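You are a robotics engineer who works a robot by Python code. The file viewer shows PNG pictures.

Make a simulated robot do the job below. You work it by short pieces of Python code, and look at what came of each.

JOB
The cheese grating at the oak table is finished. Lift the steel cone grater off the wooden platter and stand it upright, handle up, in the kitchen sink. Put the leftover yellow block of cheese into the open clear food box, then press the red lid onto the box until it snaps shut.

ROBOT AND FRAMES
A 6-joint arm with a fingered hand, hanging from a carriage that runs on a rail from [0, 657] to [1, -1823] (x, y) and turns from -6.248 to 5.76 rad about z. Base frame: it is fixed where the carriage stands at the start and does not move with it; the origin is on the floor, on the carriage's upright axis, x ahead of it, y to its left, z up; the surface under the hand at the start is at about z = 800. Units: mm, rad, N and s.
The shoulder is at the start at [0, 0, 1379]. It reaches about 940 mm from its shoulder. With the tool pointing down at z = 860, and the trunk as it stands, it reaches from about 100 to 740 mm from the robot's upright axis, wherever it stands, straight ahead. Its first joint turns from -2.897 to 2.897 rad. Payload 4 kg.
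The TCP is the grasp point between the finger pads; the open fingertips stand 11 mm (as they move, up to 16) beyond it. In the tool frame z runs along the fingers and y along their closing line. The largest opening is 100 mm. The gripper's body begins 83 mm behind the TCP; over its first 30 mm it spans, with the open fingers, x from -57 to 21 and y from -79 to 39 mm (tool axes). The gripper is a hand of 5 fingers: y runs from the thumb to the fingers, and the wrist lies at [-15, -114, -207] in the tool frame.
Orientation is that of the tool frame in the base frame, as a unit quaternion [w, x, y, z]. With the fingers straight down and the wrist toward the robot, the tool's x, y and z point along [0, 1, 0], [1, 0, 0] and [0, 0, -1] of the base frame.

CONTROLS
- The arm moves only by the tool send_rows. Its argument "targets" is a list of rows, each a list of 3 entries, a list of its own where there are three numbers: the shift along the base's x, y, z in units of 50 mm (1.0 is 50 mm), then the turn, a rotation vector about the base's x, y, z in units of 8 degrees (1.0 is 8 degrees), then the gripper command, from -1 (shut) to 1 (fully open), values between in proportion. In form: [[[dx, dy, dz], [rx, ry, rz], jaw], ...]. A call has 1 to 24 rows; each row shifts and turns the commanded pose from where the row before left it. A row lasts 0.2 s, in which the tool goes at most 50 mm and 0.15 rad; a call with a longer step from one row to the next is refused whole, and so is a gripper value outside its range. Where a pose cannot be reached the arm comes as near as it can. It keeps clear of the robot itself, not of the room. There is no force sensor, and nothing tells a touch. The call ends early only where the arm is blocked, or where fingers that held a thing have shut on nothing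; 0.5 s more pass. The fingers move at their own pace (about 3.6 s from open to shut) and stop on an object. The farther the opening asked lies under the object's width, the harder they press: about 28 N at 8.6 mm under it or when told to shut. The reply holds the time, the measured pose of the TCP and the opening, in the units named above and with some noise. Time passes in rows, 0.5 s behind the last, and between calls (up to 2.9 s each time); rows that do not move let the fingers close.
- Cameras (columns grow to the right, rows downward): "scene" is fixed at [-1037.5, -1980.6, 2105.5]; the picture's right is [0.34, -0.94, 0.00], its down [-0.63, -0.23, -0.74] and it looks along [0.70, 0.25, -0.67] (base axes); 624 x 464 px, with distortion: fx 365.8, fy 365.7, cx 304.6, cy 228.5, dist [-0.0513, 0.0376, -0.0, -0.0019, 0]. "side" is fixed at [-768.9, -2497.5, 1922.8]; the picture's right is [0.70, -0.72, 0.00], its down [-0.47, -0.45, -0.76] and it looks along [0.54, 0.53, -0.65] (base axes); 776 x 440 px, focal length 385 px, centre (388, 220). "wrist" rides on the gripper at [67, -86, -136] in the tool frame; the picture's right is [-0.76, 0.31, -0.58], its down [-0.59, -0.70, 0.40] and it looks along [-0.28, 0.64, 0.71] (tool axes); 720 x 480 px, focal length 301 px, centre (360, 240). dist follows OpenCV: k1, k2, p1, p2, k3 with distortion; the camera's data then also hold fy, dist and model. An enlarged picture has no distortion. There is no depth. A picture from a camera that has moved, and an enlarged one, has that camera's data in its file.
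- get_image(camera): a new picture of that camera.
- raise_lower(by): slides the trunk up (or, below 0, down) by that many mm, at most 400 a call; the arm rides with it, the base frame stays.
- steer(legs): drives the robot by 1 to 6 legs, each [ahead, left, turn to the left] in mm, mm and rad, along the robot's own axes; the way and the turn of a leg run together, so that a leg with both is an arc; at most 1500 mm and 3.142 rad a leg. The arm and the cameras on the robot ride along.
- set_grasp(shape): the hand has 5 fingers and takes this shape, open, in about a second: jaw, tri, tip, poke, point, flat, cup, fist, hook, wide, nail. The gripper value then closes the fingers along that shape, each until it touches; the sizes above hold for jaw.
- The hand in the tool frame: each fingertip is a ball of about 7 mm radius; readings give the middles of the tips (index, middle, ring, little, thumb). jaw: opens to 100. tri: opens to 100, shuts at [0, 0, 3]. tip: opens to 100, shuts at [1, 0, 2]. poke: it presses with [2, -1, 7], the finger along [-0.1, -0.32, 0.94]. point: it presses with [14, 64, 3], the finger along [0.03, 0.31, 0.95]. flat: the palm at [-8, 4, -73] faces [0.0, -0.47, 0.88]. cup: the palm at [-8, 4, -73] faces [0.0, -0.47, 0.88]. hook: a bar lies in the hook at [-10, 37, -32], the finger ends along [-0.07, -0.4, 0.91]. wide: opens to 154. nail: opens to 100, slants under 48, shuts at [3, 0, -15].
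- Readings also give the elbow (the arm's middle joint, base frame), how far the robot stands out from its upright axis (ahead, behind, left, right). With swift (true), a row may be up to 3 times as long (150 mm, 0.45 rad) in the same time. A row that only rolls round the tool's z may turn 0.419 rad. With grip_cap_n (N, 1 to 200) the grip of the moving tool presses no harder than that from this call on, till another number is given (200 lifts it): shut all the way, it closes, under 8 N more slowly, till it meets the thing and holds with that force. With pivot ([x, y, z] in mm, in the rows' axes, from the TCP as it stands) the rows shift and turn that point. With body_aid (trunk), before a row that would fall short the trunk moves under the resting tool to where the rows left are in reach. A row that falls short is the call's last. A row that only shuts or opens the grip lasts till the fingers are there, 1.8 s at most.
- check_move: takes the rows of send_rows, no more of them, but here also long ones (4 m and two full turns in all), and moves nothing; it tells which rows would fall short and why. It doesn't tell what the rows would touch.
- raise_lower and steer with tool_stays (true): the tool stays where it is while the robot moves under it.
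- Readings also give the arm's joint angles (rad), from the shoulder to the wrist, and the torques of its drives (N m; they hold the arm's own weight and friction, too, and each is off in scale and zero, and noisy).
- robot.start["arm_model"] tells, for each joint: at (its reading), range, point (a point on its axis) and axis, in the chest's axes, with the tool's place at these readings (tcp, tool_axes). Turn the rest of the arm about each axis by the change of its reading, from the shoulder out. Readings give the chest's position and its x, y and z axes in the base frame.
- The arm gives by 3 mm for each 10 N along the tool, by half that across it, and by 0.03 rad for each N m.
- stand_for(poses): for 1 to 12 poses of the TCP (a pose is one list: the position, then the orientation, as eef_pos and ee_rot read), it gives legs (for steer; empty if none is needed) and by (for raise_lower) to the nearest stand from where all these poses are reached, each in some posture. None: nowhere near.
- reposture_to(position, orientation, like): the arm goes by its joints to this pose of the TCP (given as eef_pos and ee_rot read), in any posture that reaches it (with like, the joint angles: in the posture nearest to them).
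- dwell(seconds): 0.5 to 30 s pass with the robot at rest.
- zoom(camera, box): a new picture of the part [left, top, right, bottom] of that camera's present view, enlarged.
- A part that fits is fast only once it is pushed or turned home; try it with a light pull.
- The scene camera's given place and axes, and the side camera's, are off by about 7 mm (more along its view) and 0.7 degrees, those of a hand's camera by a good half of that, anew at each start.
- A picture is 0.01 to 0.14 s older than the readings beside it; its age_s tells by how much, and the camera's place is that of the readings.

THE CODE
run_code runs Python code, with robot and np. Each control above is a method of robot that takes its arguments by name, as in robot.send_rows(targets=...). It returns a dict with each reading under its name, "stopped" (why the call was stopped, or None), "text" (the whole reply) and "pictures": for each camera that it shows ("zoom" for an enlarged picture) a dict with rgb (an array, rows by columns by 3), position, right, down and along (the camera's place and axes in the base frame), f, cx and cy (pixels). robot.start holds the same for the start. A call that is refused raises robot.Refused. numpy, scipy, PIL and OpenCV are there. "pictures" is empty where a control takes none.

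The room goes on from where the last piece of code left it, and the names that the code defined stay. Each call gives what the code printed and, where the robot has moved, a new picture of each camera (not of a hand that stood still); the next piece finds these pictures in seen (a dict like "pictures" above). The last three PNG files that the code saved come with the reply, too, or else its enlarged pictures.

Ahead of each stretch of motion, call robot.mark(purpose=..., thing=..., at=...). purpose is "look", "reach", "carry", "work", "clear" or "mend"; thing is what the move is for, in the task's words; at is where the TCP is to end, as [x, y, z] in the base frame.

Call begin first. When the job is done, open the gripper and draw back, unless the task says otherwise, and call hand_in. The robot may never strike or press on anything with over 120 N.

Request:
begin()

```text
The code runs in /workdir/runs/start0.
time_s: 0.0
eef_pos: [536.5, -12.7, 1146.4]
ee_rot: [0.001, 0.707, 0.707, 0.0]
grip_width: 99.8
shape: jaw
fingertips: [[6.0, 55.1, -1.0], [-10.7, 57.0, 4.4], [-28.1, 56.8, -0.3], [-42.8, 53.1, -20.5], [-0.1, -57.9, 3.7]]
joint angles: [0.052, 0.562, 0.0, 2.07, 0.077, -1.99, -0.112]
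joint torques: [-0.1, 11.94, 2.67, 5.7, 0.25, 1.24, 0.08]
elbow: [230.2, -13.4, 1084.3]
trunk travel left (down, up): [-332.0, 268.0]
robot x, y, heading: [1.8, 1.0, 0.003]
stands out: [606.0, 94.0, 94.0, 107.0]
chest position: [0.1, -0.5, 1379.1]
chest axes: [[1.0, 0.0, 0.0], [0.0, 1.0, 0.0], [0.0, 0.0, 1.0]]
at 0 s; pictures: scene, wrist, side
```

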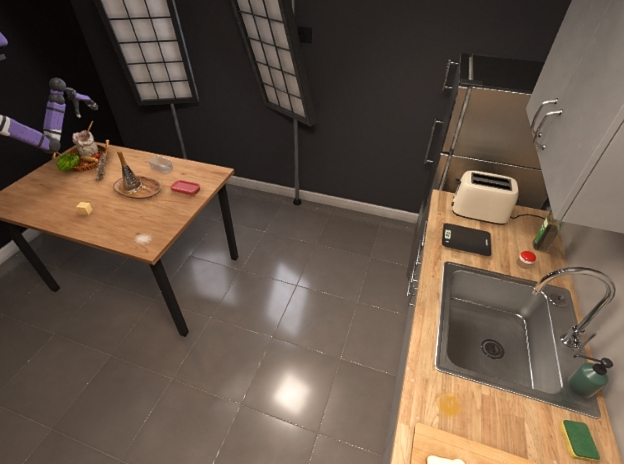

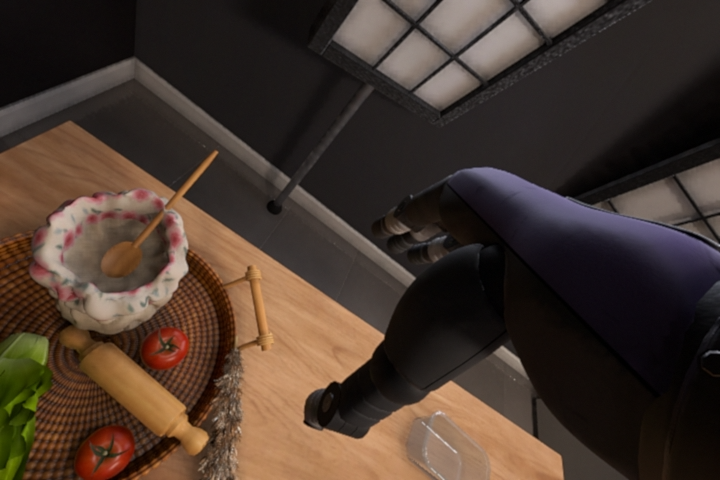

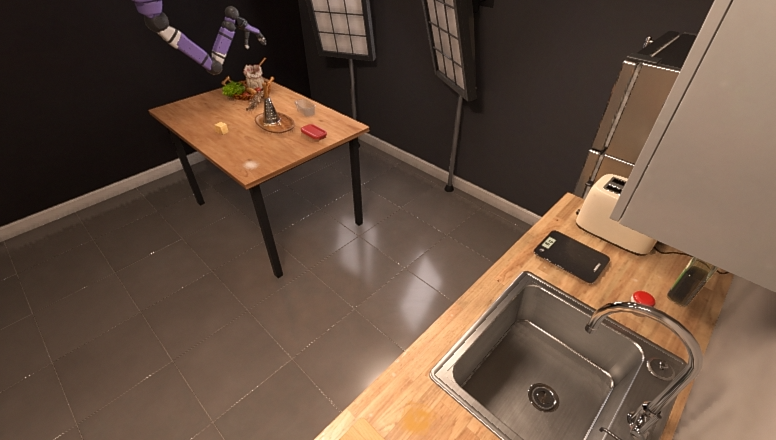

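```python
import json
from PIL import Image
s=robot.start
print({k:v for k,v in s.items() if k not in('pictures',)})
for k,p in s['pictures'].items():
    print(k,{a:b for a,b in p.items() if a!='rgb'})
z1=robot.zoom(camera='scene',box=[50,120,220,250])
z2=robot.zoom(camera='side',box=[200,55,340,160])
for z in (z1,z2):
    p=z['pictures']['zoom'];print(p['rgb'].shape,{a:b for a,b in p.items() if a!='rgb'})
```

```text
{'stopped': None, 'text': 'time_s: 0.0\neef_pos: [536.5, -12.7, 1146.4]\nee_rot: [0.001, 0.707, 0.707, 0.0]\ngrip_width: 99.8\nshape: jaw\nfingertips: [[6.0, 55.1, -1.0], [-10.7, 57.0, 4.4], [-28.1, 56.8, -0.3], [-42.8, 53.1, -20.5], [-0.1, -57.9, 3.7]]\njoint angles: [0.052, 0.562, 0.0, 2.07, 0.077, -1.99, -0.112]\njoint torques: [-0.1, 11.94, 2.67, 5.7, 0.25, 1.24, 0.08]\nelbow: [230.2, -13.4, 1084.3]\ntrunk travel left (down, up): [-332.0, 268.0]\nrobot x, y, heading: [1.8, 1.0, 0.003]\nstands out: [606.0, 94.0, 94.0, 107.0]\nchest position: [0.1, -0.5, 1379.1]\nchest axes: [[1.0, 0.0, 0.0], [0.0, 1.0, 0.0], [0.0, 0.0, 1.0]]', 'time_s': 0.0, 'eef_pos': [536.5, -12.7, 1146.4], 'ee_rot': [0.001, 0.707, 0.707, 0.0], 'grip_width': 99.8, 'shape': 'jaw', 'fingertips': [[6.0, 55.1, -1.0], [-10.7, 57.0, 4.4], [-28.1, 56.8, -0.3], [-42.8, 53.1, -20.5], [-0.1, -57.9, 3.7]], 'joint angles': [0.052, 0.562, 0.0, 2.07, 0.077, -1.99, -0.112], 'joint torques': [-0.1, 11.94, 2.67, 5.7, 0.25, 1.24, 0.08], 'elbow': [230.2, -13.4, 1084.3], 'trunk travel left (down, up)': [-332.0, 268.0], 'robot x, y, heading': [1.8, 1.0, 0.003], 'stands out': [606.0, 94.0, 94.0, 107.0], 'chest position': [0.1, -0.5, 1379.1], 'chest axes': [[1.0, 0.0, 0.0], [0.0, 1.0, 0.0], [0.0, 0.0, 1.0]], 'arm_model': {'at': [0.05184, 0.56287, 0.0, 2.06996, 0.07645, -1.9888, -0.11118], 'range': [[-2.86234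, 2.86234], [-1.15192, 2.16421], [0.0, 0.0], [0.03491, 2.56563], [-1.46608, 1.46608], [-2.00713, 2.00713], [-3.00197, 3.00197]], 'point': [[0.0, 0.0, 102.8], [0.0, 0.0, 0.0], [59.3, -3.1, -94.2], [229.4, -11.9, -293.9], [383.6, -19.9, -94.1], [421.2, -27.8, -26.1], [463.3, -27.8, -82.0]], 'axis': [[0.0, 0.0, -1.0], [-0.0517, -0.9987, 0.0], [0.0, 0.0, 0.0], [-0.0517, -0.9987, 0.0], [0.8721, -0.0452, -0.4872], [-0.0887, -0.9938, -0.0667], [0.6017, -0.0001, -0.7987]], 'slides': [False, False, False, False, False, False, False], 'tcp': [535.4, -12.8, -233.0], 'tool_axes': [[0.0001, 1.0, -0.0001], [1.0, -0.0001, -0.0001], [-0.0001, -0.0001, -1.0]]}}
scene {'position': array([-1037.5, -1980.6,  2105.5]), 'right': array([ 0.3362, -0.9418,  0.    ]), 'down': array([-0.6337, -0.2262, -0.7398]), 'along': array([ 0.6967,  0.2487, -0.6728]), 'f': 365.8, 'cx': 304.6, 'cy': 228.5, 'fy': 365.7, 'dist': array([-0.0513,  0.0376, -0.    , -0.0019,  0.    ]), 'model': 'radial', 'age_s': 0.113}
wrist {'position': array([ 450. ,   54.5, 1282.2]), 'right': array([ 0.3061, -0.7581,  0.5758]), 'down': array([-0.7027, -0.588 , -0.4006]), 'along': array([ 0.6423, -0.2819, -0.7127]), 'f': 300.6, 'cx': 360.0, 'cy': 240.0, 'age_s': 0.132}
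side {'position': array([ -768.9, -2497.5,  1922.8]), 'right': array([ 0.6977, -0.7164,  0.    ]), 'down': array([-0.4651, -0.453 , -0.7606]), 'along': array([ 0.5449,  0.5306, -0.6493]), 'f': 385.4, 'cx': 388.0, 'cy': 220.0, 'age_s': 0.11}
(458, 624, 3) {'position': array([-1037.5, -1980.6,  2105.5]), 'right': array([ 0.3362, -0.9418,  0.    ]), 'down': array([-0.6337, -0.2262, -0.7398]), 'along': array([ 0.6967,  0.2487, -0.6728]), 'f': 1271.6, 'cx': 907.4, 'cy': 382.7, 'age_s': 0.113}
(440, 776, 3) {'position': array([ -768.9, -2497.5,  1922.8]), 'right': array([ 0.6977, -0.7164,  0.    ]), 'down': array([-0.4651, -0.453 , -0.7606]), 'along': array([ 0.5449,  0.5306, -0.6493]), 'f': 1615.0, 'cx': 882.5, 'cy': 691.4, 'age_s': 0.11}
at 0 s; pictures: 002_zoom.png, 003_zoom.png
```

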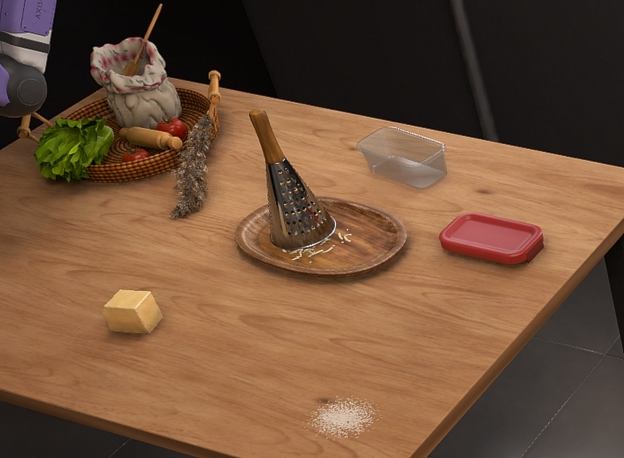

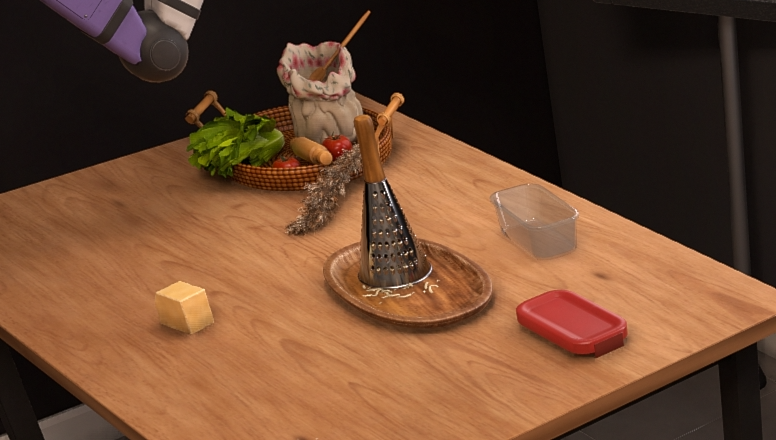

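```python
import cv2
Z={}
def zoom(name,cam,box):
    p=robot.zoom(camera=cam,box=box)['pictures']['zoom']; Z[name]=p; return p
def ray(p,u,v):
    x=(u-p['cx'])/p['f']; y=(v-p['cy'])/p.get('fy',p['f'])
    if 'dist' in p and p['dist'] is not None:
        K=np.array([[p['f'],0,p['cx']],[0,p.get('fy',p['f']),p['cy']],[0,0,1]])
        x,y=cv2.undistortPoints(np.array([[[u,v]]],float),K,np.array(p['dist'],float))[0,0]
    d=np.array(p['along'])+x*np.array(p['right'])+y*np.array(p['down'])
    return np.array(p['position'],float),d/np.linalg.norm(d)
def onz(p,u,v,z):
    o,d=ray(p,u,v); return o+d*(z-o[2])/d[2]
def tri(*obs):
    A=np.zeros((3,3));b=np.zeros(3);R=[]
    for p,u,v in obs:
        o,d=ray(p,u,v);M=np.eye(3)-np.outer(d,d);A+=M;b+=M@o;R.append((o,M))
    X=np.linalg.solve(A,b); return X,[round(float(np.linalg.norm(M@(X-o))),1) for o,M in R]
def proj(p,X):
    X=np.atleast_2d(np.array(X,float))-np.array(p['position'])
    z=X@np.array(p['along']);x=X@np.array(p['right'])/z;y=X@np.array(p['down'])/z
    if 'dist' in p:
        k1,k2,p1,p2,k3=p['dist'];r2=x*x+y*y;k=1+k1*r2+k2*r2**2+k3*r2**3
        x,y=x*k+2*p1*x*y+p2*(r2+2*x*x),y*k+p1*(r2+2*y*y)+2*p2*x*y
    return np.c_[p['cx']+p['f']*x,p['cy']+p.get('fy',p['f'])*y]
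np.set_printoptions(precision=3,suppress=True)
Z['s0']=z1['pictures']['zoom'];Z['d0']=z2['pictures']['zoom']
S0=s['pictures']
def save(name,img,k=1):
    im=Image.fromarray(img)
    if k!=1: im=im.resize((int(im.width*k),int(im.height*k)),Image.LANCZOS)
    im.save(name+'.png')
zoom('gs','scene',[100,143,180,203]);zoom('gd','side',[225,80,325,137])
zoom('w0','wrist',[380,390,515,480])
```

```text
at 0 s; pictures: 004_zoom.png, 005_zoom.png, 006_zoom.png
```

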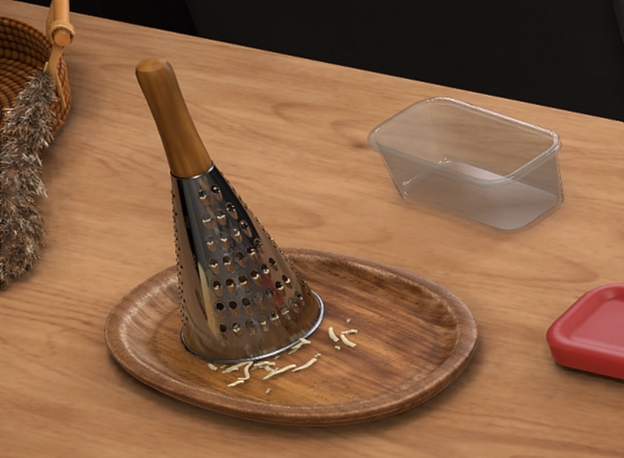

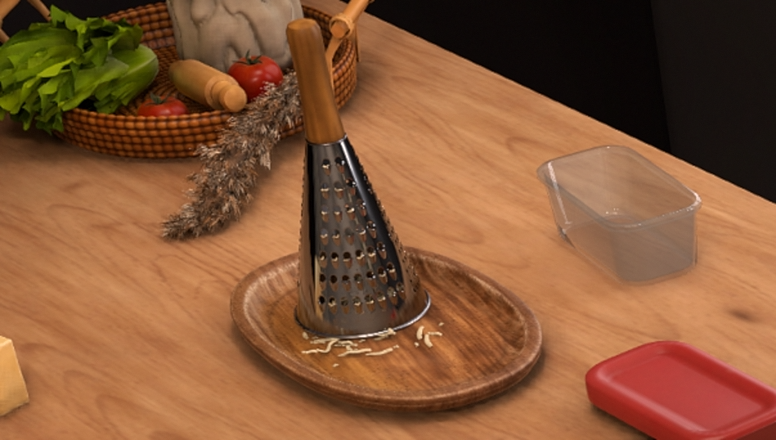

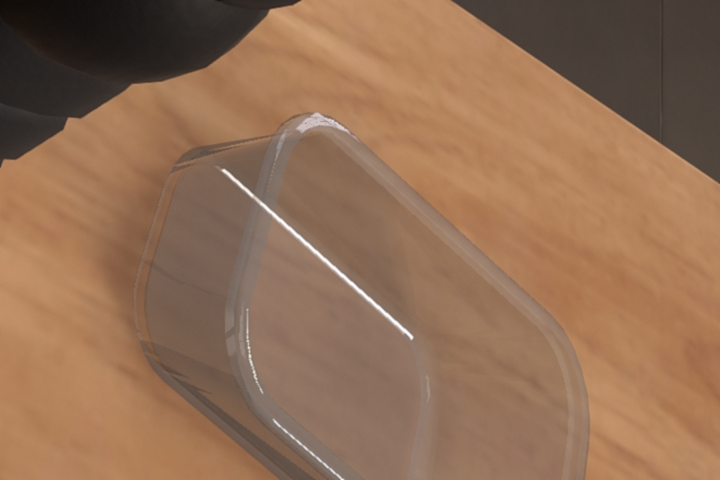

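```python
print('handle top',tri((Z['gs'],153,64),(Z['gd'],302,23)))
print('handle base',tri((Z['gs'],192,170),(Z['gd'],326,138)))
print('grater base',tri((Z['gs'],253,322),(Z['gd'],363,305)))
print('cheese',tri((Z['s0'],130,299),(Z['d0'],181,291)))
print('lid',tri((Z['s0'],492,234),(Z['d0'],572,316)))
print('table corner',tri((S0['scene'],153,262),(S0['side'],247,184)))
print('table corner',tri((S0['scene'],235,169),(S0['side'],370,127)),tri((S0['scene'],235,169),(S0['side'],370,127),(S0['wrist'],562,455)))
print('spoon tip',tri((Z['s0'],161,5),(Z['d0'],368,12)),tri((Z['s0'],161,5),(Z['d0'],368,12),(S0['wrist'],216,152)))
zoom('hs','scene',[40,70,120,130]);zoom('hd','side',[200,0,300,57])
zoom('bs','scene',[45,115,125,175])
```

```text
handle top (array([ 361.026, -338.425, 1027.625]), [10.6, 10.6])
handle base (array([ 361.822, -335.573,  932.441]), [11.1, 11.1])
grater base (array([ 361.018, -338.994,  788.183]), [11.7, 11.7])
cheese (array([  61.163, -260.97 ,  834.937]), [10.6, 10.6])
lid (array([ 443.956, -679.757,  804.81 ]), [10.0, 10.0])
table corner (array([-126.158, -858.457,  776.932]), [15.3, 15.3])
table corner (array([ 745.806, -857.631,  780.412]), [10.2, 10.2]) (array([ 716.345, -883.457,  804.532]), [13.3, 10.1, 3.6])
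spoon tip (array([698.023, 202.829, 976.397]), [12.1, 12.1]) (array([ 661.026,  138.371, 1005.393]), [19.3, 9.0, 10.4])
at 0 s; pictures: 007_zoom.png, 008_zoom.png, 009_zoom.png
```

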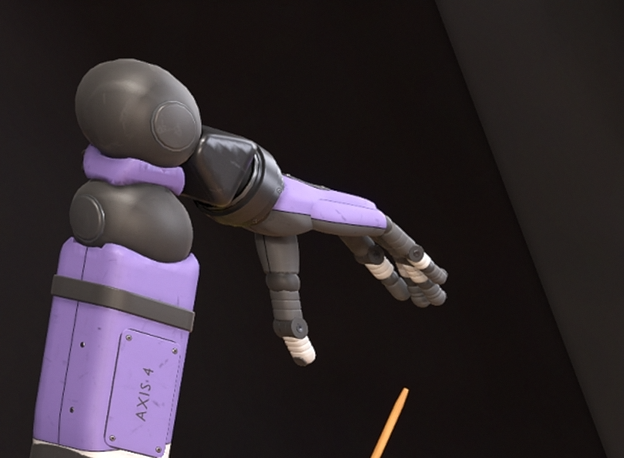

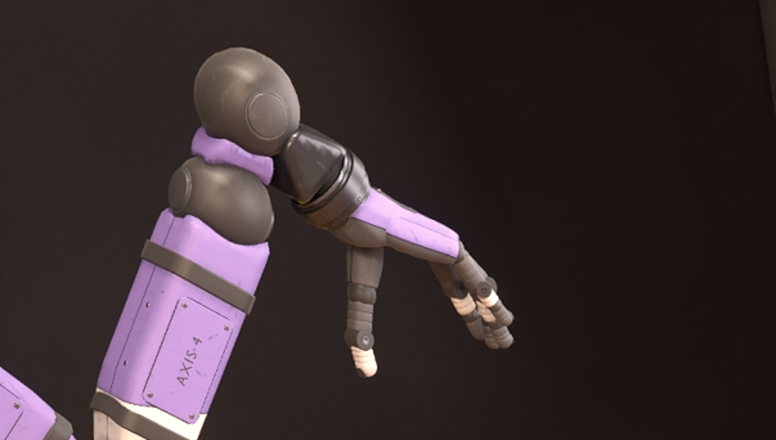

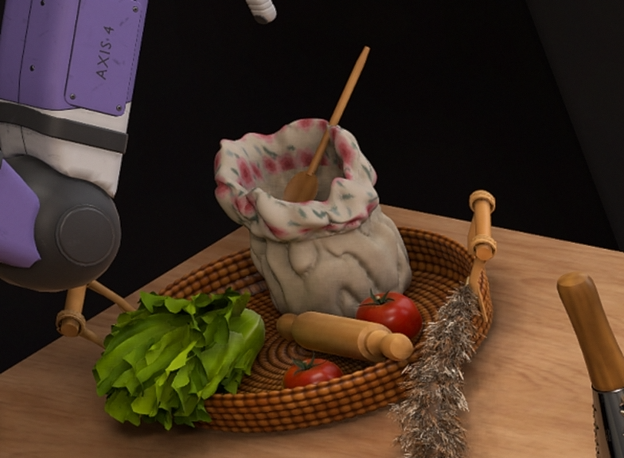

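```python
zoom('bd','side',[205,52,305,109]);zoom('ks','scene',[400,240,624,440]);zoom('kd','side',[410,250,740,440])
```

```text
at 0 s; pictures: 010_zoom.png, 011_zoom.png, 012_zoom.png
```

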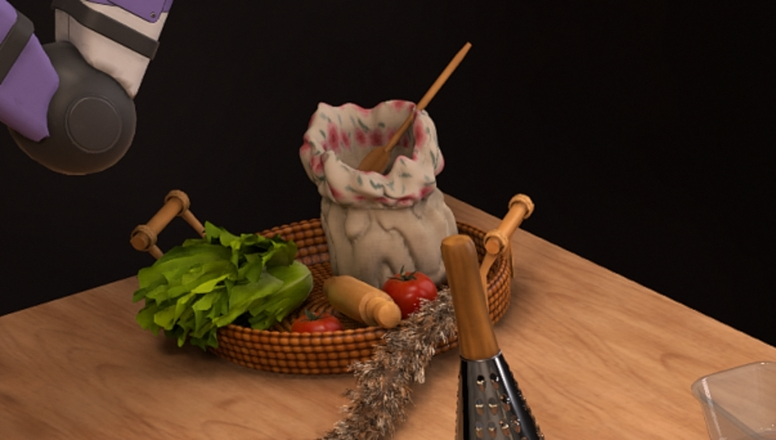

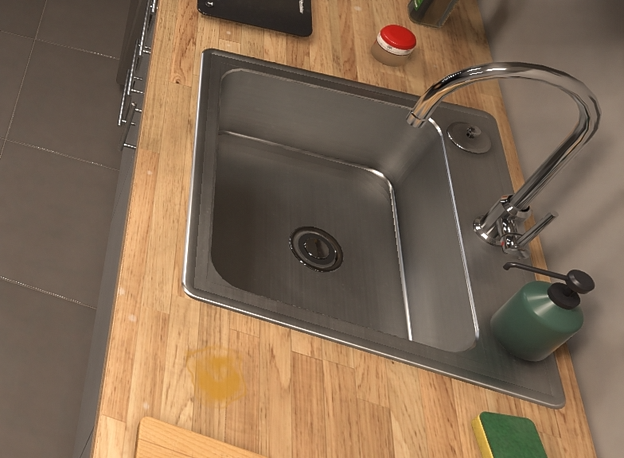

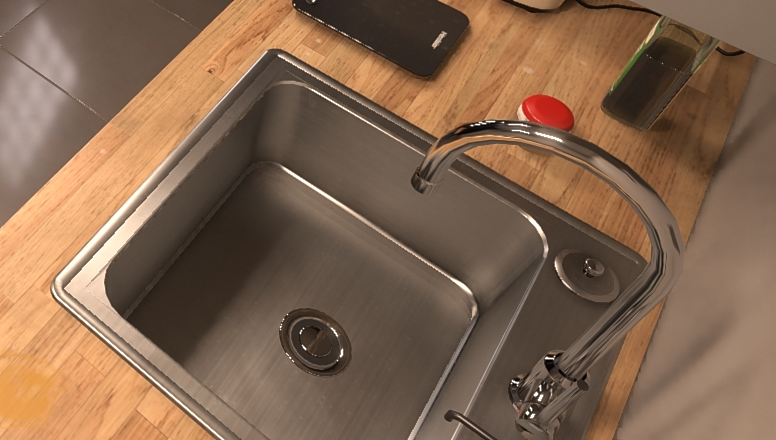

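```python
from scipy.spatial.transform import Rotation as Rot
from scipy.optimize import least_squares
def q2R(q): return Rot.from_quat([q[1],q[2],q[3],q[0]]).as_matrix()
def R2q(R):
    q=Rot.from_matrix(R).as_quat(); return [float(q[3]),float(q[0]),float(q[1]),float(q[2])]
CAMS=['scene','side','wrist']
CAL={c:np.zeros(6) for c in CAMS}
def camof(p):
    P=np.array(p['position'])
    if np.linalg.norm(P-S0['scene']['position'])<1: return 'scene'
    if np.linalg.norm(P-S0['side']['position'])<1: return 'side'
    return 'wrist'
def cor(p,cal=None):
    c=(cal or CAL)[camof(p)]
    M=np.c_[p['right'],p['down'],p['along']]
    q={k:v for k,v in p.items()}
    q['position']=np.array(p['position'])+M@c[:3]
    M2=M@Rot.from_rotvec(np.radians(c[3:])).as_matrix()
    q['right'],q['down'],q['along']=M2.T
    return q
Z['S']=S0['scene'];Z['D']=S0['side'];Z['W']=S0['wrist']
OBS={
 'thumb0':[('hs',305,355),('hd',367,367)],
 'spoon':[('hs',406,390),('bd',469,44),('W',216.5,152)],
 'htop':[('gs',153,65),('gd',302,24)],
 'hbase':[('gs',192,170),('gd',326,138)],
 'tom1':[('bs',381,299),('bd',402,274),('W',168,344)],
 'tom2':[('bs',307,366),('bd',313,316),('W',104,451)],
 'pinknob':[('bs',396,346),('bd',386,314),('W',195,441)],
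 'bh1':[('bs',482,247),('bd',495,241),('W',265.5,339)],
 'bh2':[('bs',482,202),('bd',521,206),('W',253,274)],
 'drain':[('ks',316,248),('kd',315,342)],
 'redcap':[('ks',398,36),('kd',548,109)],
 'knob':[('ks',477,131),('kd',593,264)],
 'spout':[('ks',414,123),('kd',422,188)],
 'knot':[('ks',178,80),('kd',213,70)],
 'tknot':[('s0',484,191),('d0',601,275)],
 'cheese':[('s0',130,299),('d0',181,291)],
 'lid':[('s0',492,234),('d0',572,316)],
}
R0=q2R(s['ee_rot']);P0=np.array(s['eef_pos'])
KNOWN={'thumb0':(P0+R0@np.array(s['fingertips'][4]),1.5)}
EXTRA=[]
def BA(verbose=True):
    names=list(OBS)
    X0=[tri(*[(cor(Z[k]),u,v) for k,u,v in OBS[n]])[0] if len(OBS[n])>1 else KNOWN[n][0] for n in names]
    x0=np.r_[np.concatenate([CAL[c] for c in CAMS]),np.ravel(X0)]
    def res(x,det=False):
        cal={c:x[6*i:6*i+6] for i,c in enumerate(CAMS)};X=x[18:].reshape(-1,3);r=[];D={}
        for c in CAMS:
            k=0.55 if c=='wrist' else 1
            r+=list(cal[c]/(k*np.array([4,4,8,.42,.42,.42])))
        cc={}
        for n,P in zip(names,X):
            D[n]=[]
            for k,u,v in OBS[n]:
                if k not in cc: cc[k]=cor(Z[k],cal)
                e=proj(cc[k],P)[0]-[u,v]
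                sg=0.8 if Z[k]['f']<500 else 1.5
                if camof(Z[k])=='wrist': sg=max(sg,Z[k]['f']*0.003)
                r+=list(e/sg);D[n].append(np.round(e,1).tolist())
            if n in KNOWN: r+=list((P-KNOWN[n][0])/KNOWN[n][1])
        PP=dict(zip(names,X))
        for f in EXTRA: r+=list(np.atleast_1d(f(PP,cal)))
        return (cal,PP,D) if det else np.array(r)
    o=least_squares(res,x0,loss='soft_l1',f_scale=2,x_scale='jac')
    cal,PP,D=res(o.x,True);CAL.update(cal)
    C=np.linalg.inv(o.jac.T@o.jac);sd=np.sqrt(np.diag(C))[18:].reshape(-1,3)
    if verbose:
        print(CAL,o.cost)
        for i,n in enumerate(names): print(n,PP[n].round(1),'sd',sd[i].round(1),D[n])
    return PP
PP=BA()
```

```text
{'scene': array([ 1.171, -2.323,  0.252,  0.267,  0.445,  0.146]), 'side': array([-1.047,  1.903,  1.274, -0.07 ,  0.133, -0.053]), 'wrist': array([-0.528,  0.71 , -0.035, -0.002, -0.057, -0.077])} 6.4240484849965895
thumb0 [ 478.9  -12.7 1142.9] sd [1.4 1.5 1.4] [[0.3, 0.0], [-0.5, 0.1]]
spoon [ 674.8  135.9 1001.4] sd [2.8 3.1 2.6] [[0.7, 0.1], [-0.7, -0.1], [-0.0, -0.1]]
htop [ 348.4 -381.2 1045.1] sd [4.3 5.9 3.5] [[-0.0, 0.1], [0.0, -0.1]]
hbase [ 349.4 -379.1  952.7] sd [4.5 6.  3.8] [[0.1, -0.4], [-0.2, 0.4]]
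tom1 [520.6  54.1 848.8] sd [2.4 2.7 2.4] [[-1.1, -0.8], [3.4, 0.4], [-0.4, 0.5]]
tom2 [416.   39.7 843.5] sd [2.4 2.6 2.3] [[-1.0, -0.3], [0.2, 0.6], [0.2, -0.0]]
pinknob [450.7 -30.7 856.5] sd [2.4 2.5 2.3] [[-0.3, 0.9], [-0.4, -0.5], [0.3, -0.2]]
bh1 [568.4 -35.4 891.3] sd [2.4 2.5 2.3] [[1.1, -0.3], [-0.4, -0.4], [-0.4, 0.1]]
bh2 [633.3  22.8 890.6] sd [2.5 2.7 2.5] [[0.3, 0.4], [-0.4, -0.3], [0.1, -0.1]]
drain [  -54.5 -2462.4   753.5] sd [12.7  5.6 18.3] [[-0.0, 0.1], [0.0, -0.0]]
redcap [  297.2 -2542.5   987.1] sd [18.5  6.2 16.5] [[0.1, -0.7], [-0.2, 0.4]]
knob [  114.8 -2653.7   971.8] sd [17.4  7.8 18.4] [[0.1, -0.9], [-0.2, 0.5]]
spout [  -56.8 -2476.7  1123.7] sd [12.4  5.2 13.4] [[-0.1, 0.5], [0.1, -0.3]]
knot [  112.6 -2170.    916.5] sd [12.3  4.7 13.3] [[-0.0, 0.4], [0.1, -0.3]]
tknot [ 567.  -605.2  804.8] sd [ 9.5 10.6  7.9] [[-0.1, 0.5], [0.2, -0.3]]
cheese [  56.3 -302.3  854.4] sd [ 5.9 10.7  6.8] [[-0.0, 0.0], [0.0, -0.0]]
lid [ 430.  -716.3  827.4] sd [8.4 9.6 7.5] [[-0.0, 0.2], [0.1, -0.2]]
at 0 s; pictures: none, as the robot has not moved
```

```python
zoom('fs','scene',[130,240,330,390]);zoom('fd','side',[230,170,480,312])
zoom('fs2','scene',[200,150,400,300])
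```

```text
at 0 s; pictures: 013_zoom.png, 014_zoom.png, 015_zoom.png
```

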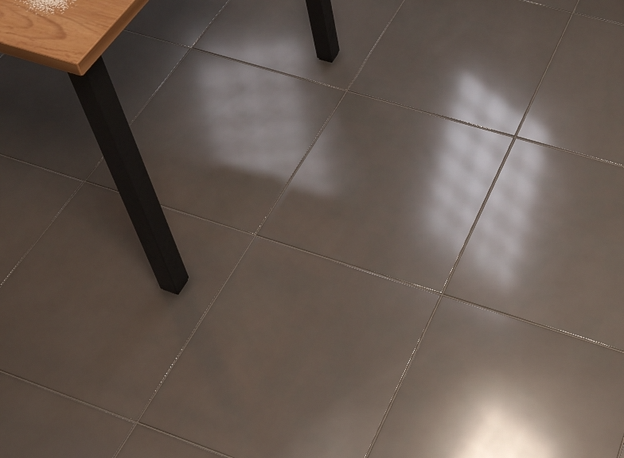

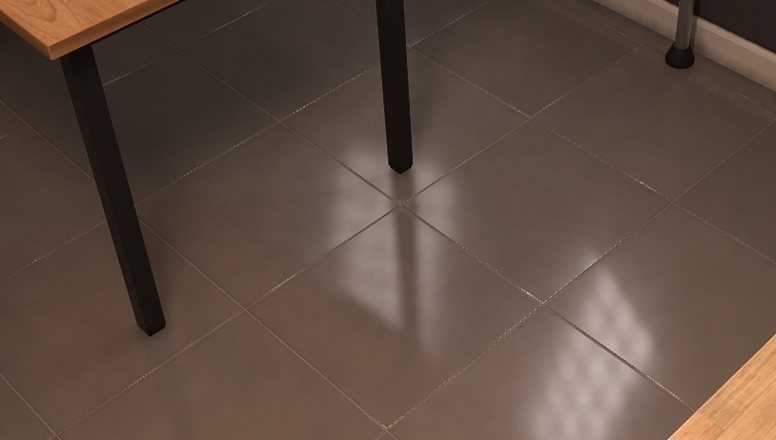

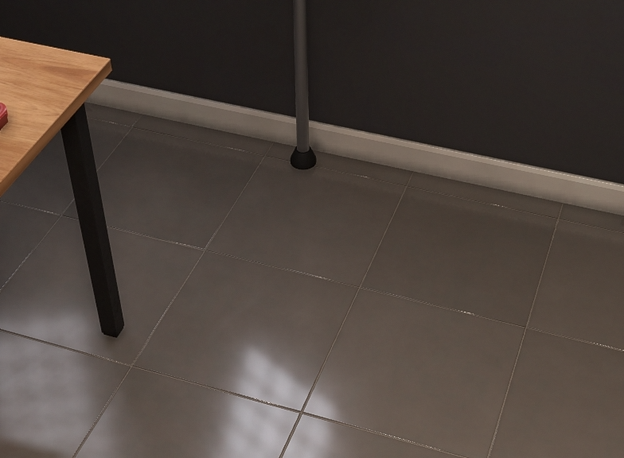

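```python
for k,pts in {'fs':[(255,234.5),(441,293),(346.5,90.5),(515.5,136.5),(191,47.5),(137,422.5),(84,181),(178,294)],'fd':[(245,309),(387,429),(400,204),(542,302.5),(280,121),(531,117.5),(672,202.5),(150,336)],'fs2':[(203,250),(360,287),(526,327.5),(131.5,366),(301,412)]}.items():
    for u,v in pts: print(k,u,v,onz(cor(Z[k]),u,v,0).round(0))
OBS.update({'f1':[('fs',255,234.5),('fd',245,309)],'f2':[('fs',441,293),('fd',387,429)],'f3':[('fs',346.5,90.5),('fd',400,204)],'f4':[('fs',515.5,136.5),('fd',542,302.5)],'f5':[('fs',191,47.5),('fd',280,121)],'f6':[('fs2',203,250),('fd',531,117.5)],'f7':[('fs2',360,287),('fd',672,202.5)],'f8':[('fs',178,294),('fd',150,336)],
 'tc1':[('fs',78,64.5),('fd',49,47.5)]})
EXTRA.append(lambda P,c:[P['f%d'%i][2]/1.5 for i in range(1,9)])
zoom('tcd','side',[290,95,390,152]);zoom('tcw','wrist',[500,400,620,480]);zoom('ls','scene',[140,145,220,205])
```

```text
fs 255 234.5 [ 110. -914.    0.]
fs 441 293 [  112. -1365.     0.]
fs 346.5 90.5 [ 565. -914.    0.]
fs 515.5 136.5 [  568. -1369.     0.]
fs 191 47.5 [ 565. -459.    0.]
fs 137 422.5 [-346. -916.    0.]
fs 84 181 [ 107. -461.    0.]
fs 178 294 [ -76. -834.    0.]
fd 245 309 [ 109. -914.    0.]
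fd 387 429 [  112. -1365.     0.]
fd 400 204 [ 566. -908.    0.]
fd 542 302.5 [  569. -1358.    -0.]
fd 280 121 [ 563. -459.    0.]
fd 531 117.5 [1022. -908.   -0.]
fd 672 202.5 [ 1019. -1364.     0.]
fd 150 336 [ -76. -833.    0.]
fs2 203 250 [1021. -908.    0.]
fs2 360 287 [ 1026. -1369.     0.]
fs2 526 327.5 [ 1026. -1824.     0.]
fs2 131.5 366 [ 565. -914.    0.]
fs2 301 412 [  568. -1367.     0.]
at 0 s; pictures: 016_zoom.png, 017_zoom.png, 018_zoom.png
```

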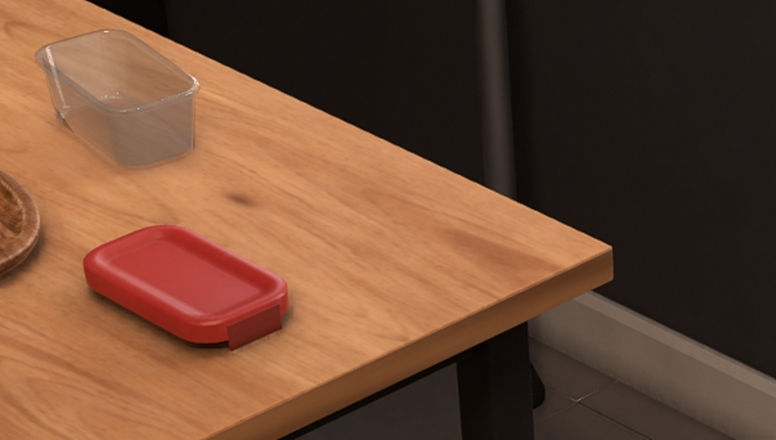

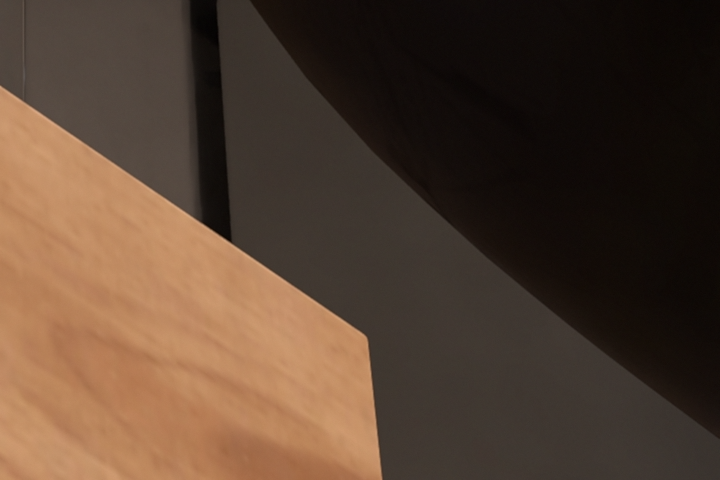

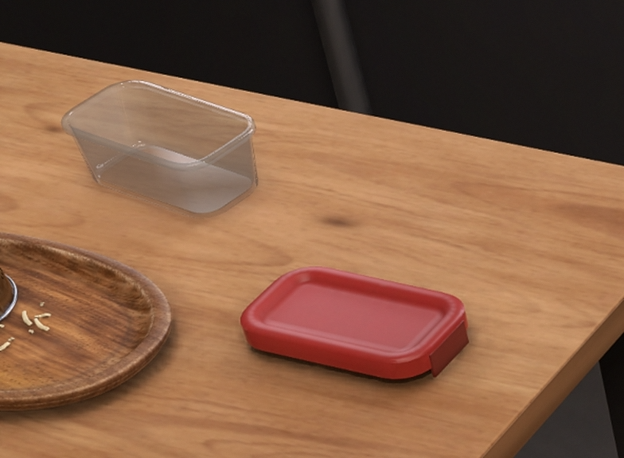

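```python
OBS['tc2']=[('fs2',111,58.5),('tcd',612,247),('tcw',367,337)]
OBS['tknot']=[('ls',335,221),('tcd',238,199)]
OBS['tab1']=[('ls',434,377),('tcd',230.5,350)]
OBS['tab2']=[('ls',468.5,341),('tcd',283,328)]
OBS['tab3']=[('ls',430,355),('tcd',228.5,326)]
OBS['tab4']=[('ls',465,318),('tcd',281,304)]
EXTRA.append(lambda P,c:[(P['tc1'][2]-P['tc2'][2])/1,(P['tknot'][2]-P['tc2'][2])/1])
PP=BA()
def C(k): return cor(Z[k])
zc=PP['knot'][2]
for k,pts in {'ks':[(203,50),(183,292),(565,407),(495,115),(222,72),(211,275),(478,350),(441,125)],'kd':[(273,48),(51,290),(647,262),(275,82),(105,295),(548,235)]}.items():
    for u,v in pts: print(k,u,v,onz(C(k),u,v,zc+3).round(0))
```

```text
{'scene': array([ 3.675, -2.854,  2.637,  0.103,  0.303,  0.387]), 'side': array([-3.723,  1.826, -1.175, -0.172,  0.096,  0.194]), 'wrist': array([-1.039,  0.4  , -0.952,  0.085, -0.16 , -0.121])} 11.925284113377035
thumb0 [ 479.   -13.  1142.7] sd [1.4 1.5 1.4] [[0.0, -0.2], [-0.4, 0.4]]
spoon [676.1 138.2 999.7] sd [2.7 2.8 2.4] [[0.5, 0.1], [-0.8, 0.2], [0.1, -0.2]]
htop [ 345.7 -383.6 1045.9] sd [4.2 5.9 3.4] [[0.0, -0.3], [-0.1, 0.2]]
hbase [ 346.8 -380.5  953.2] sd [4.3 5.9 3.7] [[0.1, -0.7], [-0.3, 0.6]]
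tom1 [520.2  55.7 848. ] sd [2.3 2.5 2.4] [[-1.1, -0.9], [3.2, 0.5], [-0.4, 0.4]]
tom2 [415.4  41.  843.3] sd [2.2 2.4 2.3] [[-0.9, -0.3], [0.1, 0.7], [0.2, -0.0]]
pinknob [450.2 -29.4 856. ] sd [2.2 2.4 2.2] [[-0.1, 0.7], [-0.3, -0.5], [0.2, -0.1]]
bh1 [568.3 -34.1 890.1] sd [2.3 2.4 2.2] [[1.2, -0.6], [-0.3, -0.3], [-0.5, 0.2]]
bh2 [633.6  24.4 889.2] sd [2.5 2.5 2.3] [[0.3, 0.2], [-0.4, -0.2], [-0.0, -0.1]]
drain [  -55.9 -2461.4   742.7] sd [ 8.9  5.1 11.2] [[-0.0, 0.3], [0.1, -0.2]]
redcap [  300.8 -2543.6   974.6] sd [12.1  5.2 10.3] [[0.2, -1.3], [-0.4, 0.8]]
knob [  118.2 -2655.8   958. ] sd [11.   5.7 10.6] [[0.1, -1.3], [-0.3, 0.7]]
spout [  -57.  -2476.4  1115.5] sd [8.2 4.7 8.1] [[-0.0, 0.1], [0.0, -0.1]]
knot [  110.3 -2168.5   910.2] sd [9.1 4.6 9.3] [[-0.0, 0.1], [0.0, -0.1]]
tknot [ 564.3 -601.9  801.4] sd [3.6 4.  3.2] [[0.4, 0.4], [-0.2, -0.7]]
cheese [  53.6 -303.3  856.5] sd [ 5.6 10.4  6.4] [[-0.0, 0.0], [0.0, -0.0]]
lid [ 426.7 -716.7  826.5] sd [7.9 9.2 7. ] [[0.0, -0.0], [-0.0, 0.0]]
f1 [ 103.4 -911.    -0. ] sd [5.8 5.2 1.5] [[0.2, 0.3], [-0.1, -0.4]]
f2 [  104.7 -1362.7    -0. ] sd [6.5 5.  1.5] [[0.3, 0.2], [-0.2, -0.3]]
f3 [ 557.6 -910.2    0. ] sd [6.9 5.1 1.5] [[-0.4, -0.3], [0.2, 0.5]]
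f4 [  558.4 -1362.6     0.2] sd [7.8 5.1 1.5] [[-1.4, -0.6], [0.9, 1.2]]
f5 [ 557.3 -457.8   -0. ] sd [6.2 5.6 1.5] [[0.1, 0.3], [0.0, -0.3]]
f6 [1011.2 -909.2   -0.1] sd [8.7 5.6 1.5] [[0.8, -0.3], [-0.8, -0.1]]
f7 [ 1009.6 -1367.      0. ] sd [9.7 5.3 1.5] [[-0.5, 0.7], [0.6, -0.4]]
f8 [ -82.  -829.9    0. ] sd [5.4 5.4 1.5] [[-0.1, -0.0], [0.1, 0.1]]
tc1 [-138.6 -888.4  801.4] sd [3.3 5.4 3.3] [[1.1, -0.0], [-1.1, -0.8]]
tc2 [ 718.6 -887.5  801.5] sd [4.1 3.6 3.2] [[-0.2, 0.6], [-0.0, 0.4], [0.3, -1.9]]
tab1 [ 402.7 -796.6  800.2] sd [4.9 5.3 4.4] [[0.0, -0.2], [-0.1, 0.1]]
tab2 [ 454.4 -796.   798.8] sd [5.1 5.3 4.5] [[-0.1, 0.4], [0.1, -0.3]]
tab3 [ 403.5 -797.3  820.8] sd [4.9 5.3 4.4] [[-0.0, 0.2], [0.1, -0.2]]
tab4 [ 454.6 -797.4  820.4] sd [5.1 5.3 4.5] [[-0.2, 1.4], [0.5, -1.2]]
ks 203 50 [  203. -2208.   913.]
ks 183 292 [ -321. -2209.   913.]
ks 565 407 [ -319. -2714.   913.]
ks 495 115 [  211. -2719.   913.]
ks 222 72 [  156. -2246.   913.]
ks 211 275 [ -279. -2247.   913.]
ks 478 350 [ -272. -2615.   913.]
ks 441 125 [  154. -2623.   913.]
kd 273 48 [  207. -2211.   913.]
kd 51 290 [ -319. -2213.   913.]
kd 647 262 [  209. -2709.   913.]
kd 275 82 [  150. -2246.   913.]
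kd 105 295 [ -280. -2263.   913.]
kd 548 235 [  164. -2611.   913.]
at 0 s; pictures: none, as the robot has not moved
```

```python
zoom('cs','scene',[64,193,104,223]);zoom('cd','side',[197,114,247,142]);zoom('hd2','side',[240,76,296,108])
```

```text
at 0 s; pictures: 019_zoom.png, 020_zoom.png, 021_zoom.png
```

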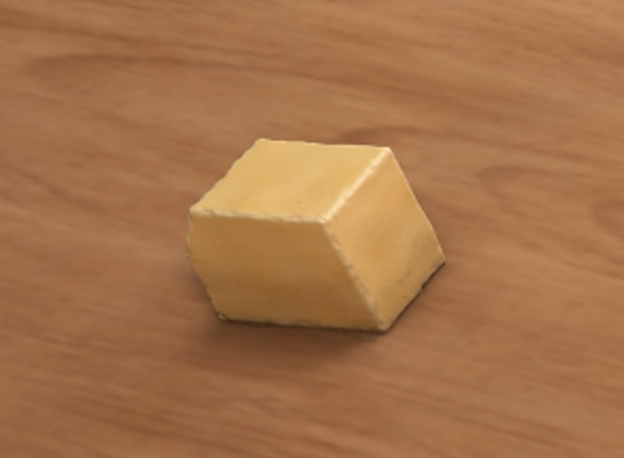

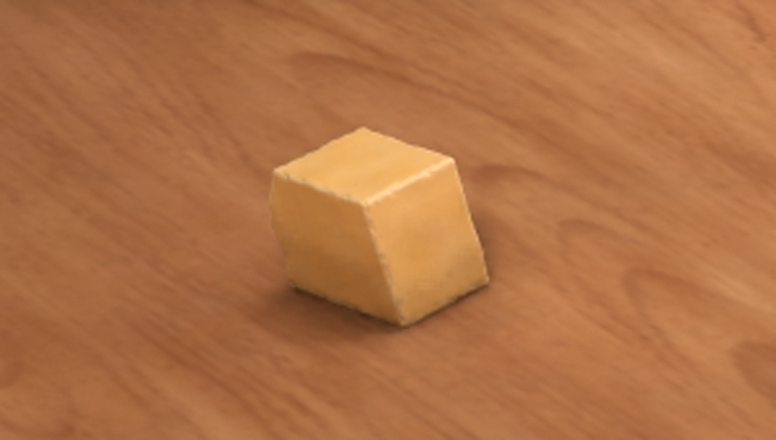

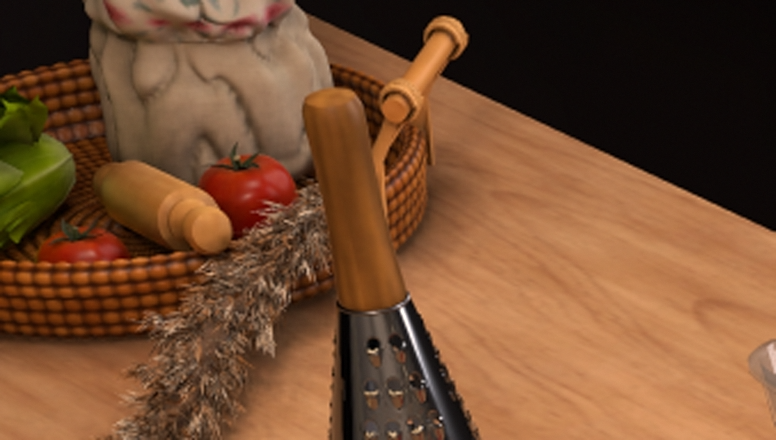

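```python
for a,b in [((190,209),(274,171)),((260,140),(363,128)),((389,148),(454,159)),((326,221),(366,205)),((385,331),(403,325)),((444,261),(489,281)),((220,318),(293,285))]:
    print(tri((C('cs'),*a),(C('cd'),*b)), onz(C('cs'),*a,801),onz(C('cd'),*b,801))
p=C('hd2');d=(PP['htop']-p['position'])@p['along'];print('mm/px',d/p['f'])
for k,pts in {'gs':[(181,335),(324,310),(240,364)],'gd':[(295,312),(431,300),(355,339)]}.items():
    for u,v in pts: print(k,onz(C(k),u,v,811).round(0))
AM=s['arm_model'];AT=np.array(AM['at']);RG=np.array(AM['range']);AP=np.array(AM['point']);AX=np.array(AM['axis'])
TA=np.array(AM['tool_axes']).T
def fk(q):
    R=np.eye(3);t=np.zeros(3);pts=[]
    for i in range(7):
        pts.append(R@AP[i]+t)
        if i==2: continue
        Ri=Rot.from_rotvec(AX[i]/np.linalg.norm(AX[i])*(q[i]-AT[i])).as_matrix()
        t=R@(AP[i]-Ri@AP[i])+t;R=R@Ri
    return R@np.array(AM['tcp'])+t,R@TA,np.array(pts)
IDX=[0,1,3,4,5,6]
def ik(P,R,chest,q0=None,head=0):
    H=Rot.from_euler('z',head).as_matrix()
    Pl=H.T@(np.array(P)-chest);Rl=H.T@R
    if q0 is None:
        q0=AT.copy();q0[0]=np.clip(-np.arctan2(Pl[1],Pl[0]),-2.8,2.8);q0[5]=-1.2;q0[3]=1.5
    def f(x):
        q=np.zeros(7);q[IDX]=x;p,r,_=fk(q)
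        return np.r_[p-Pl,200*Rot.from_matrix(r@Rl.T).as_rotvec()]
    o=least_squares(f,np.clip(np.array(q0)[IDX],RG[IDX,0]+1e-4,RG[IDX,1]-1e-4),bounds=(RG[IDX,0],RG[IDX,1]))
    q=np.zeros(7);q[IDX]=o.x
    return q,np.linalg.norm(o.fun),(H@fk(q)[2].T).T+chest
RD=np.array([[0,1,0],[1,0,0],[0,0,-1.]]).T
def Ry(yaw,pitch=0):
    # yaw: heading of tool y in degrees; pitch>0 tips the fingers forward
    return Rot.from_euler('z',yaw,degrees=True).as_matrix()@Rot.from_euler('y',-pitch,degrees=True).as_matrix()@RD
for P,yaw,ch in [([346,-382,1020],-48,[0,0,1379]),([346,-382,1100],-48,[0,0,1379]),([346,-382,1146],-48,[0,0,1379]),([-160,-560,1170],-105,[0,0,1379]),([50,-560,1170],-85,[0,0,1379]),([50,-560,950],-85,[0,0,1379]),([50,-560,950],-85,[0,0,1500]),([54,-303,825],90,[0,-750,1379]),([54,-303,825],0,[0,-750,1379]),([54,-303,825],0,[0,-650,1379]),([620,-410,830],0,[0,-650,1379]),([427,-717,815],0,[0,-650,1379])]:
    q,e,pts=ik(P,Ry(yaw),np.array(ch));print(P,yaw,ch,q,round(e,1),'elbow',pts[3].round(0))
```

```text
(array([  31.136, -270.269,  850.684]), [0.2, 0.2]) [  73.555 -202.224  801.   ] [  68.125 -167.432  801.   ]
(array([  71.17 , -264.717,  851.996]), [0.2, 0.2]) [ 115.786 -195.067  801.   ] [ 111.662 -158.041  801.   ]
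(array([  84.064, -311.503,  850.566]), [0.1, 0.1]) [ 128.002 -245.635  801.   ] [ 123.855 -210.265  801.   ]
(array([  42.003, -322.074,  850.586]), [0.1, 0.1]) [  84.613 -256.346  801.   ] [  79.564 -221.655  801.   ]
(array([  40.274, -325.795,  801.378]), [0.2, 0.2]) [  40.281 -325.551  801.   ] [  40.834 -324.718  801.   ]
(array([  82.707, -312.691,  798.868]), [0.6, 0.6]) [  80.058 -316.055  801.   ] [  81.872 -315.893  801.   ]
(array([  28.349, -259.122,  798.718]), [0.1, 0.1]) [  26.318 -262.276  801.   ] [  26.89  -263.456  801.   ]
mm/px 0.4332499104736062
gs [ 312. -340.  811.]
gs [ 378. -427.  811.]
gs [ 295. -411.  811.]
gd [ 302. -352.  811.]
gd [ 392. -414.  811.]
gd [ 310. -429.  811.]
[346, -382, 1020] -48 [0, 0, 1379] [ 0.854  0.272  0.     2.047  0.092 -1.674 -0.104] 0.0 elbow [  89. -102. 1032.]
[346, -382, 1100] -48 [0, 0, 1379] [ 0.863  0.424  0.     2.124  0.046 -1.903 -0.063] 0.0 elbow [ 122. -142. 1056.]
[346, -382, 1146] -48 [0, 0, 1379] [ 0.864  0.518  0.     2.149  0.038 -2.007 -0.055] 3.5 elbow [ 141. -165. 1075.]
[-160, -560, 1170] -105 [0, 0, 1379] [ 1.874  0.692  0.     1.9    0.068 -1.947 -0.096] 0.0 elbow [ -79. -253. 1117.]
[50, -560, 1170] -85 [0, 0, 1379] [ 1.508  0.658  0.     1.978  0.037 -1.991 -0.053] 0.0 elbow [  16. -256. 1108.]
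[50, -560, 950] -85 [0, 0, 1379] [ 1.579  0.302  0.     1.767 -0.379 -1.415  0.298] 0.0 elbow [  -1. -146. 1036.]
[50, -560, 950] -85 [0, 0, 1500] [ 1.524  0.223  0.     1.494 -0.05  -1.071  0.012] 0.0 elbow [   6. -118. 1146.]
[54, -303, 825] 90 [0, -750, 1379] [-1.276 -0.058  0.     1.824 -0.403 -1.109  0.127] 0.0 elbow [   5. -735. 1006.]
[54, -303, 825] 0 [0, -750, 1379] [-1.833  0.275  0.     1.303  1.466 -0.959  0.288] 61.8 elbow [ -35. -618. 1032.]
[54, -303, 825] 0 [0, -650, 1379] [-1.878 -0.11   0.     1.789  1.466 -0.991  0.281] 78.5 elbow [   1. -653. 1006.]
[620, -410, 830] 0 [0, -650, 1379] [-0.48   0.58   0.     0.945  0.454 -0.884  0.033] 0.0 elbow [ 208. -542. 1089.]
[427, -717, 815] 0 [0, -650, 1379] [ 0.367 -0.1    0.     1.837 -0.473 -1.077  0.126] 0.0 elbow [   0. -650. 1006.]
at 0 s; pictures: none, as the robot has not moved
```

```python
zoom('bxs','scene',[141,150,181,180]);zoom('bxd','side',[280,93,332,122]);zoom('lds','scene',[165,173,205,203])
```

```text
at 0 s; pictures: 022_zoom.png, 023_zoom.png, 024_zoom.png
```

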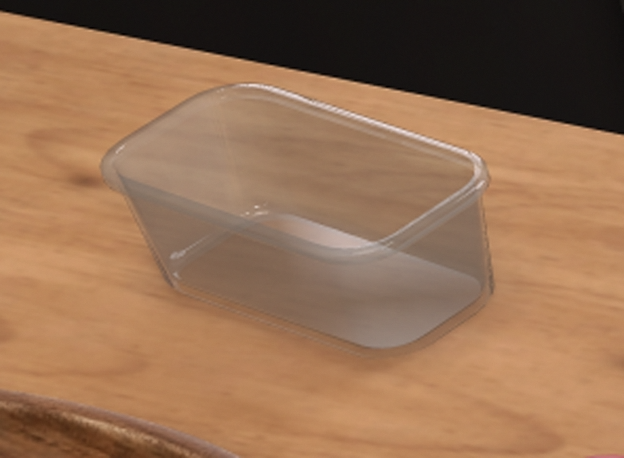

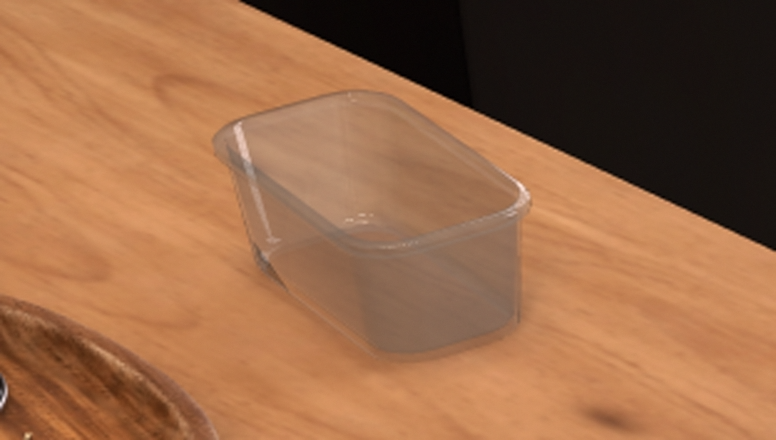

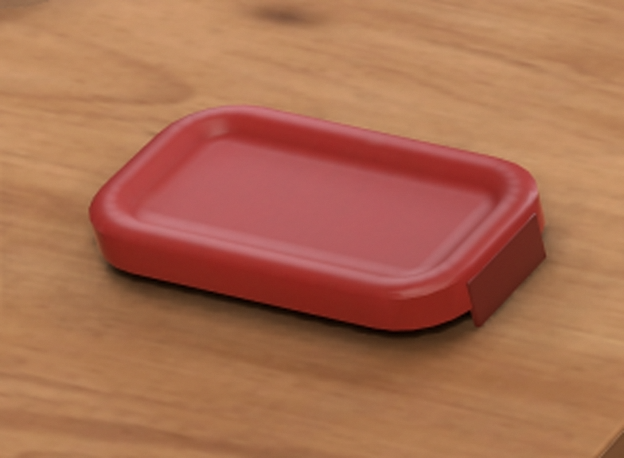

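```python
zoom('ldd','side',[288,117,340,146]);zoom('drs','scene',[462,327,522,372]);zoom('drd','side',[495,370,591,424])
```

```text
at 0 s; pictures: 025_zoom.png, 026_zoom.png, 027_zoom.png
```

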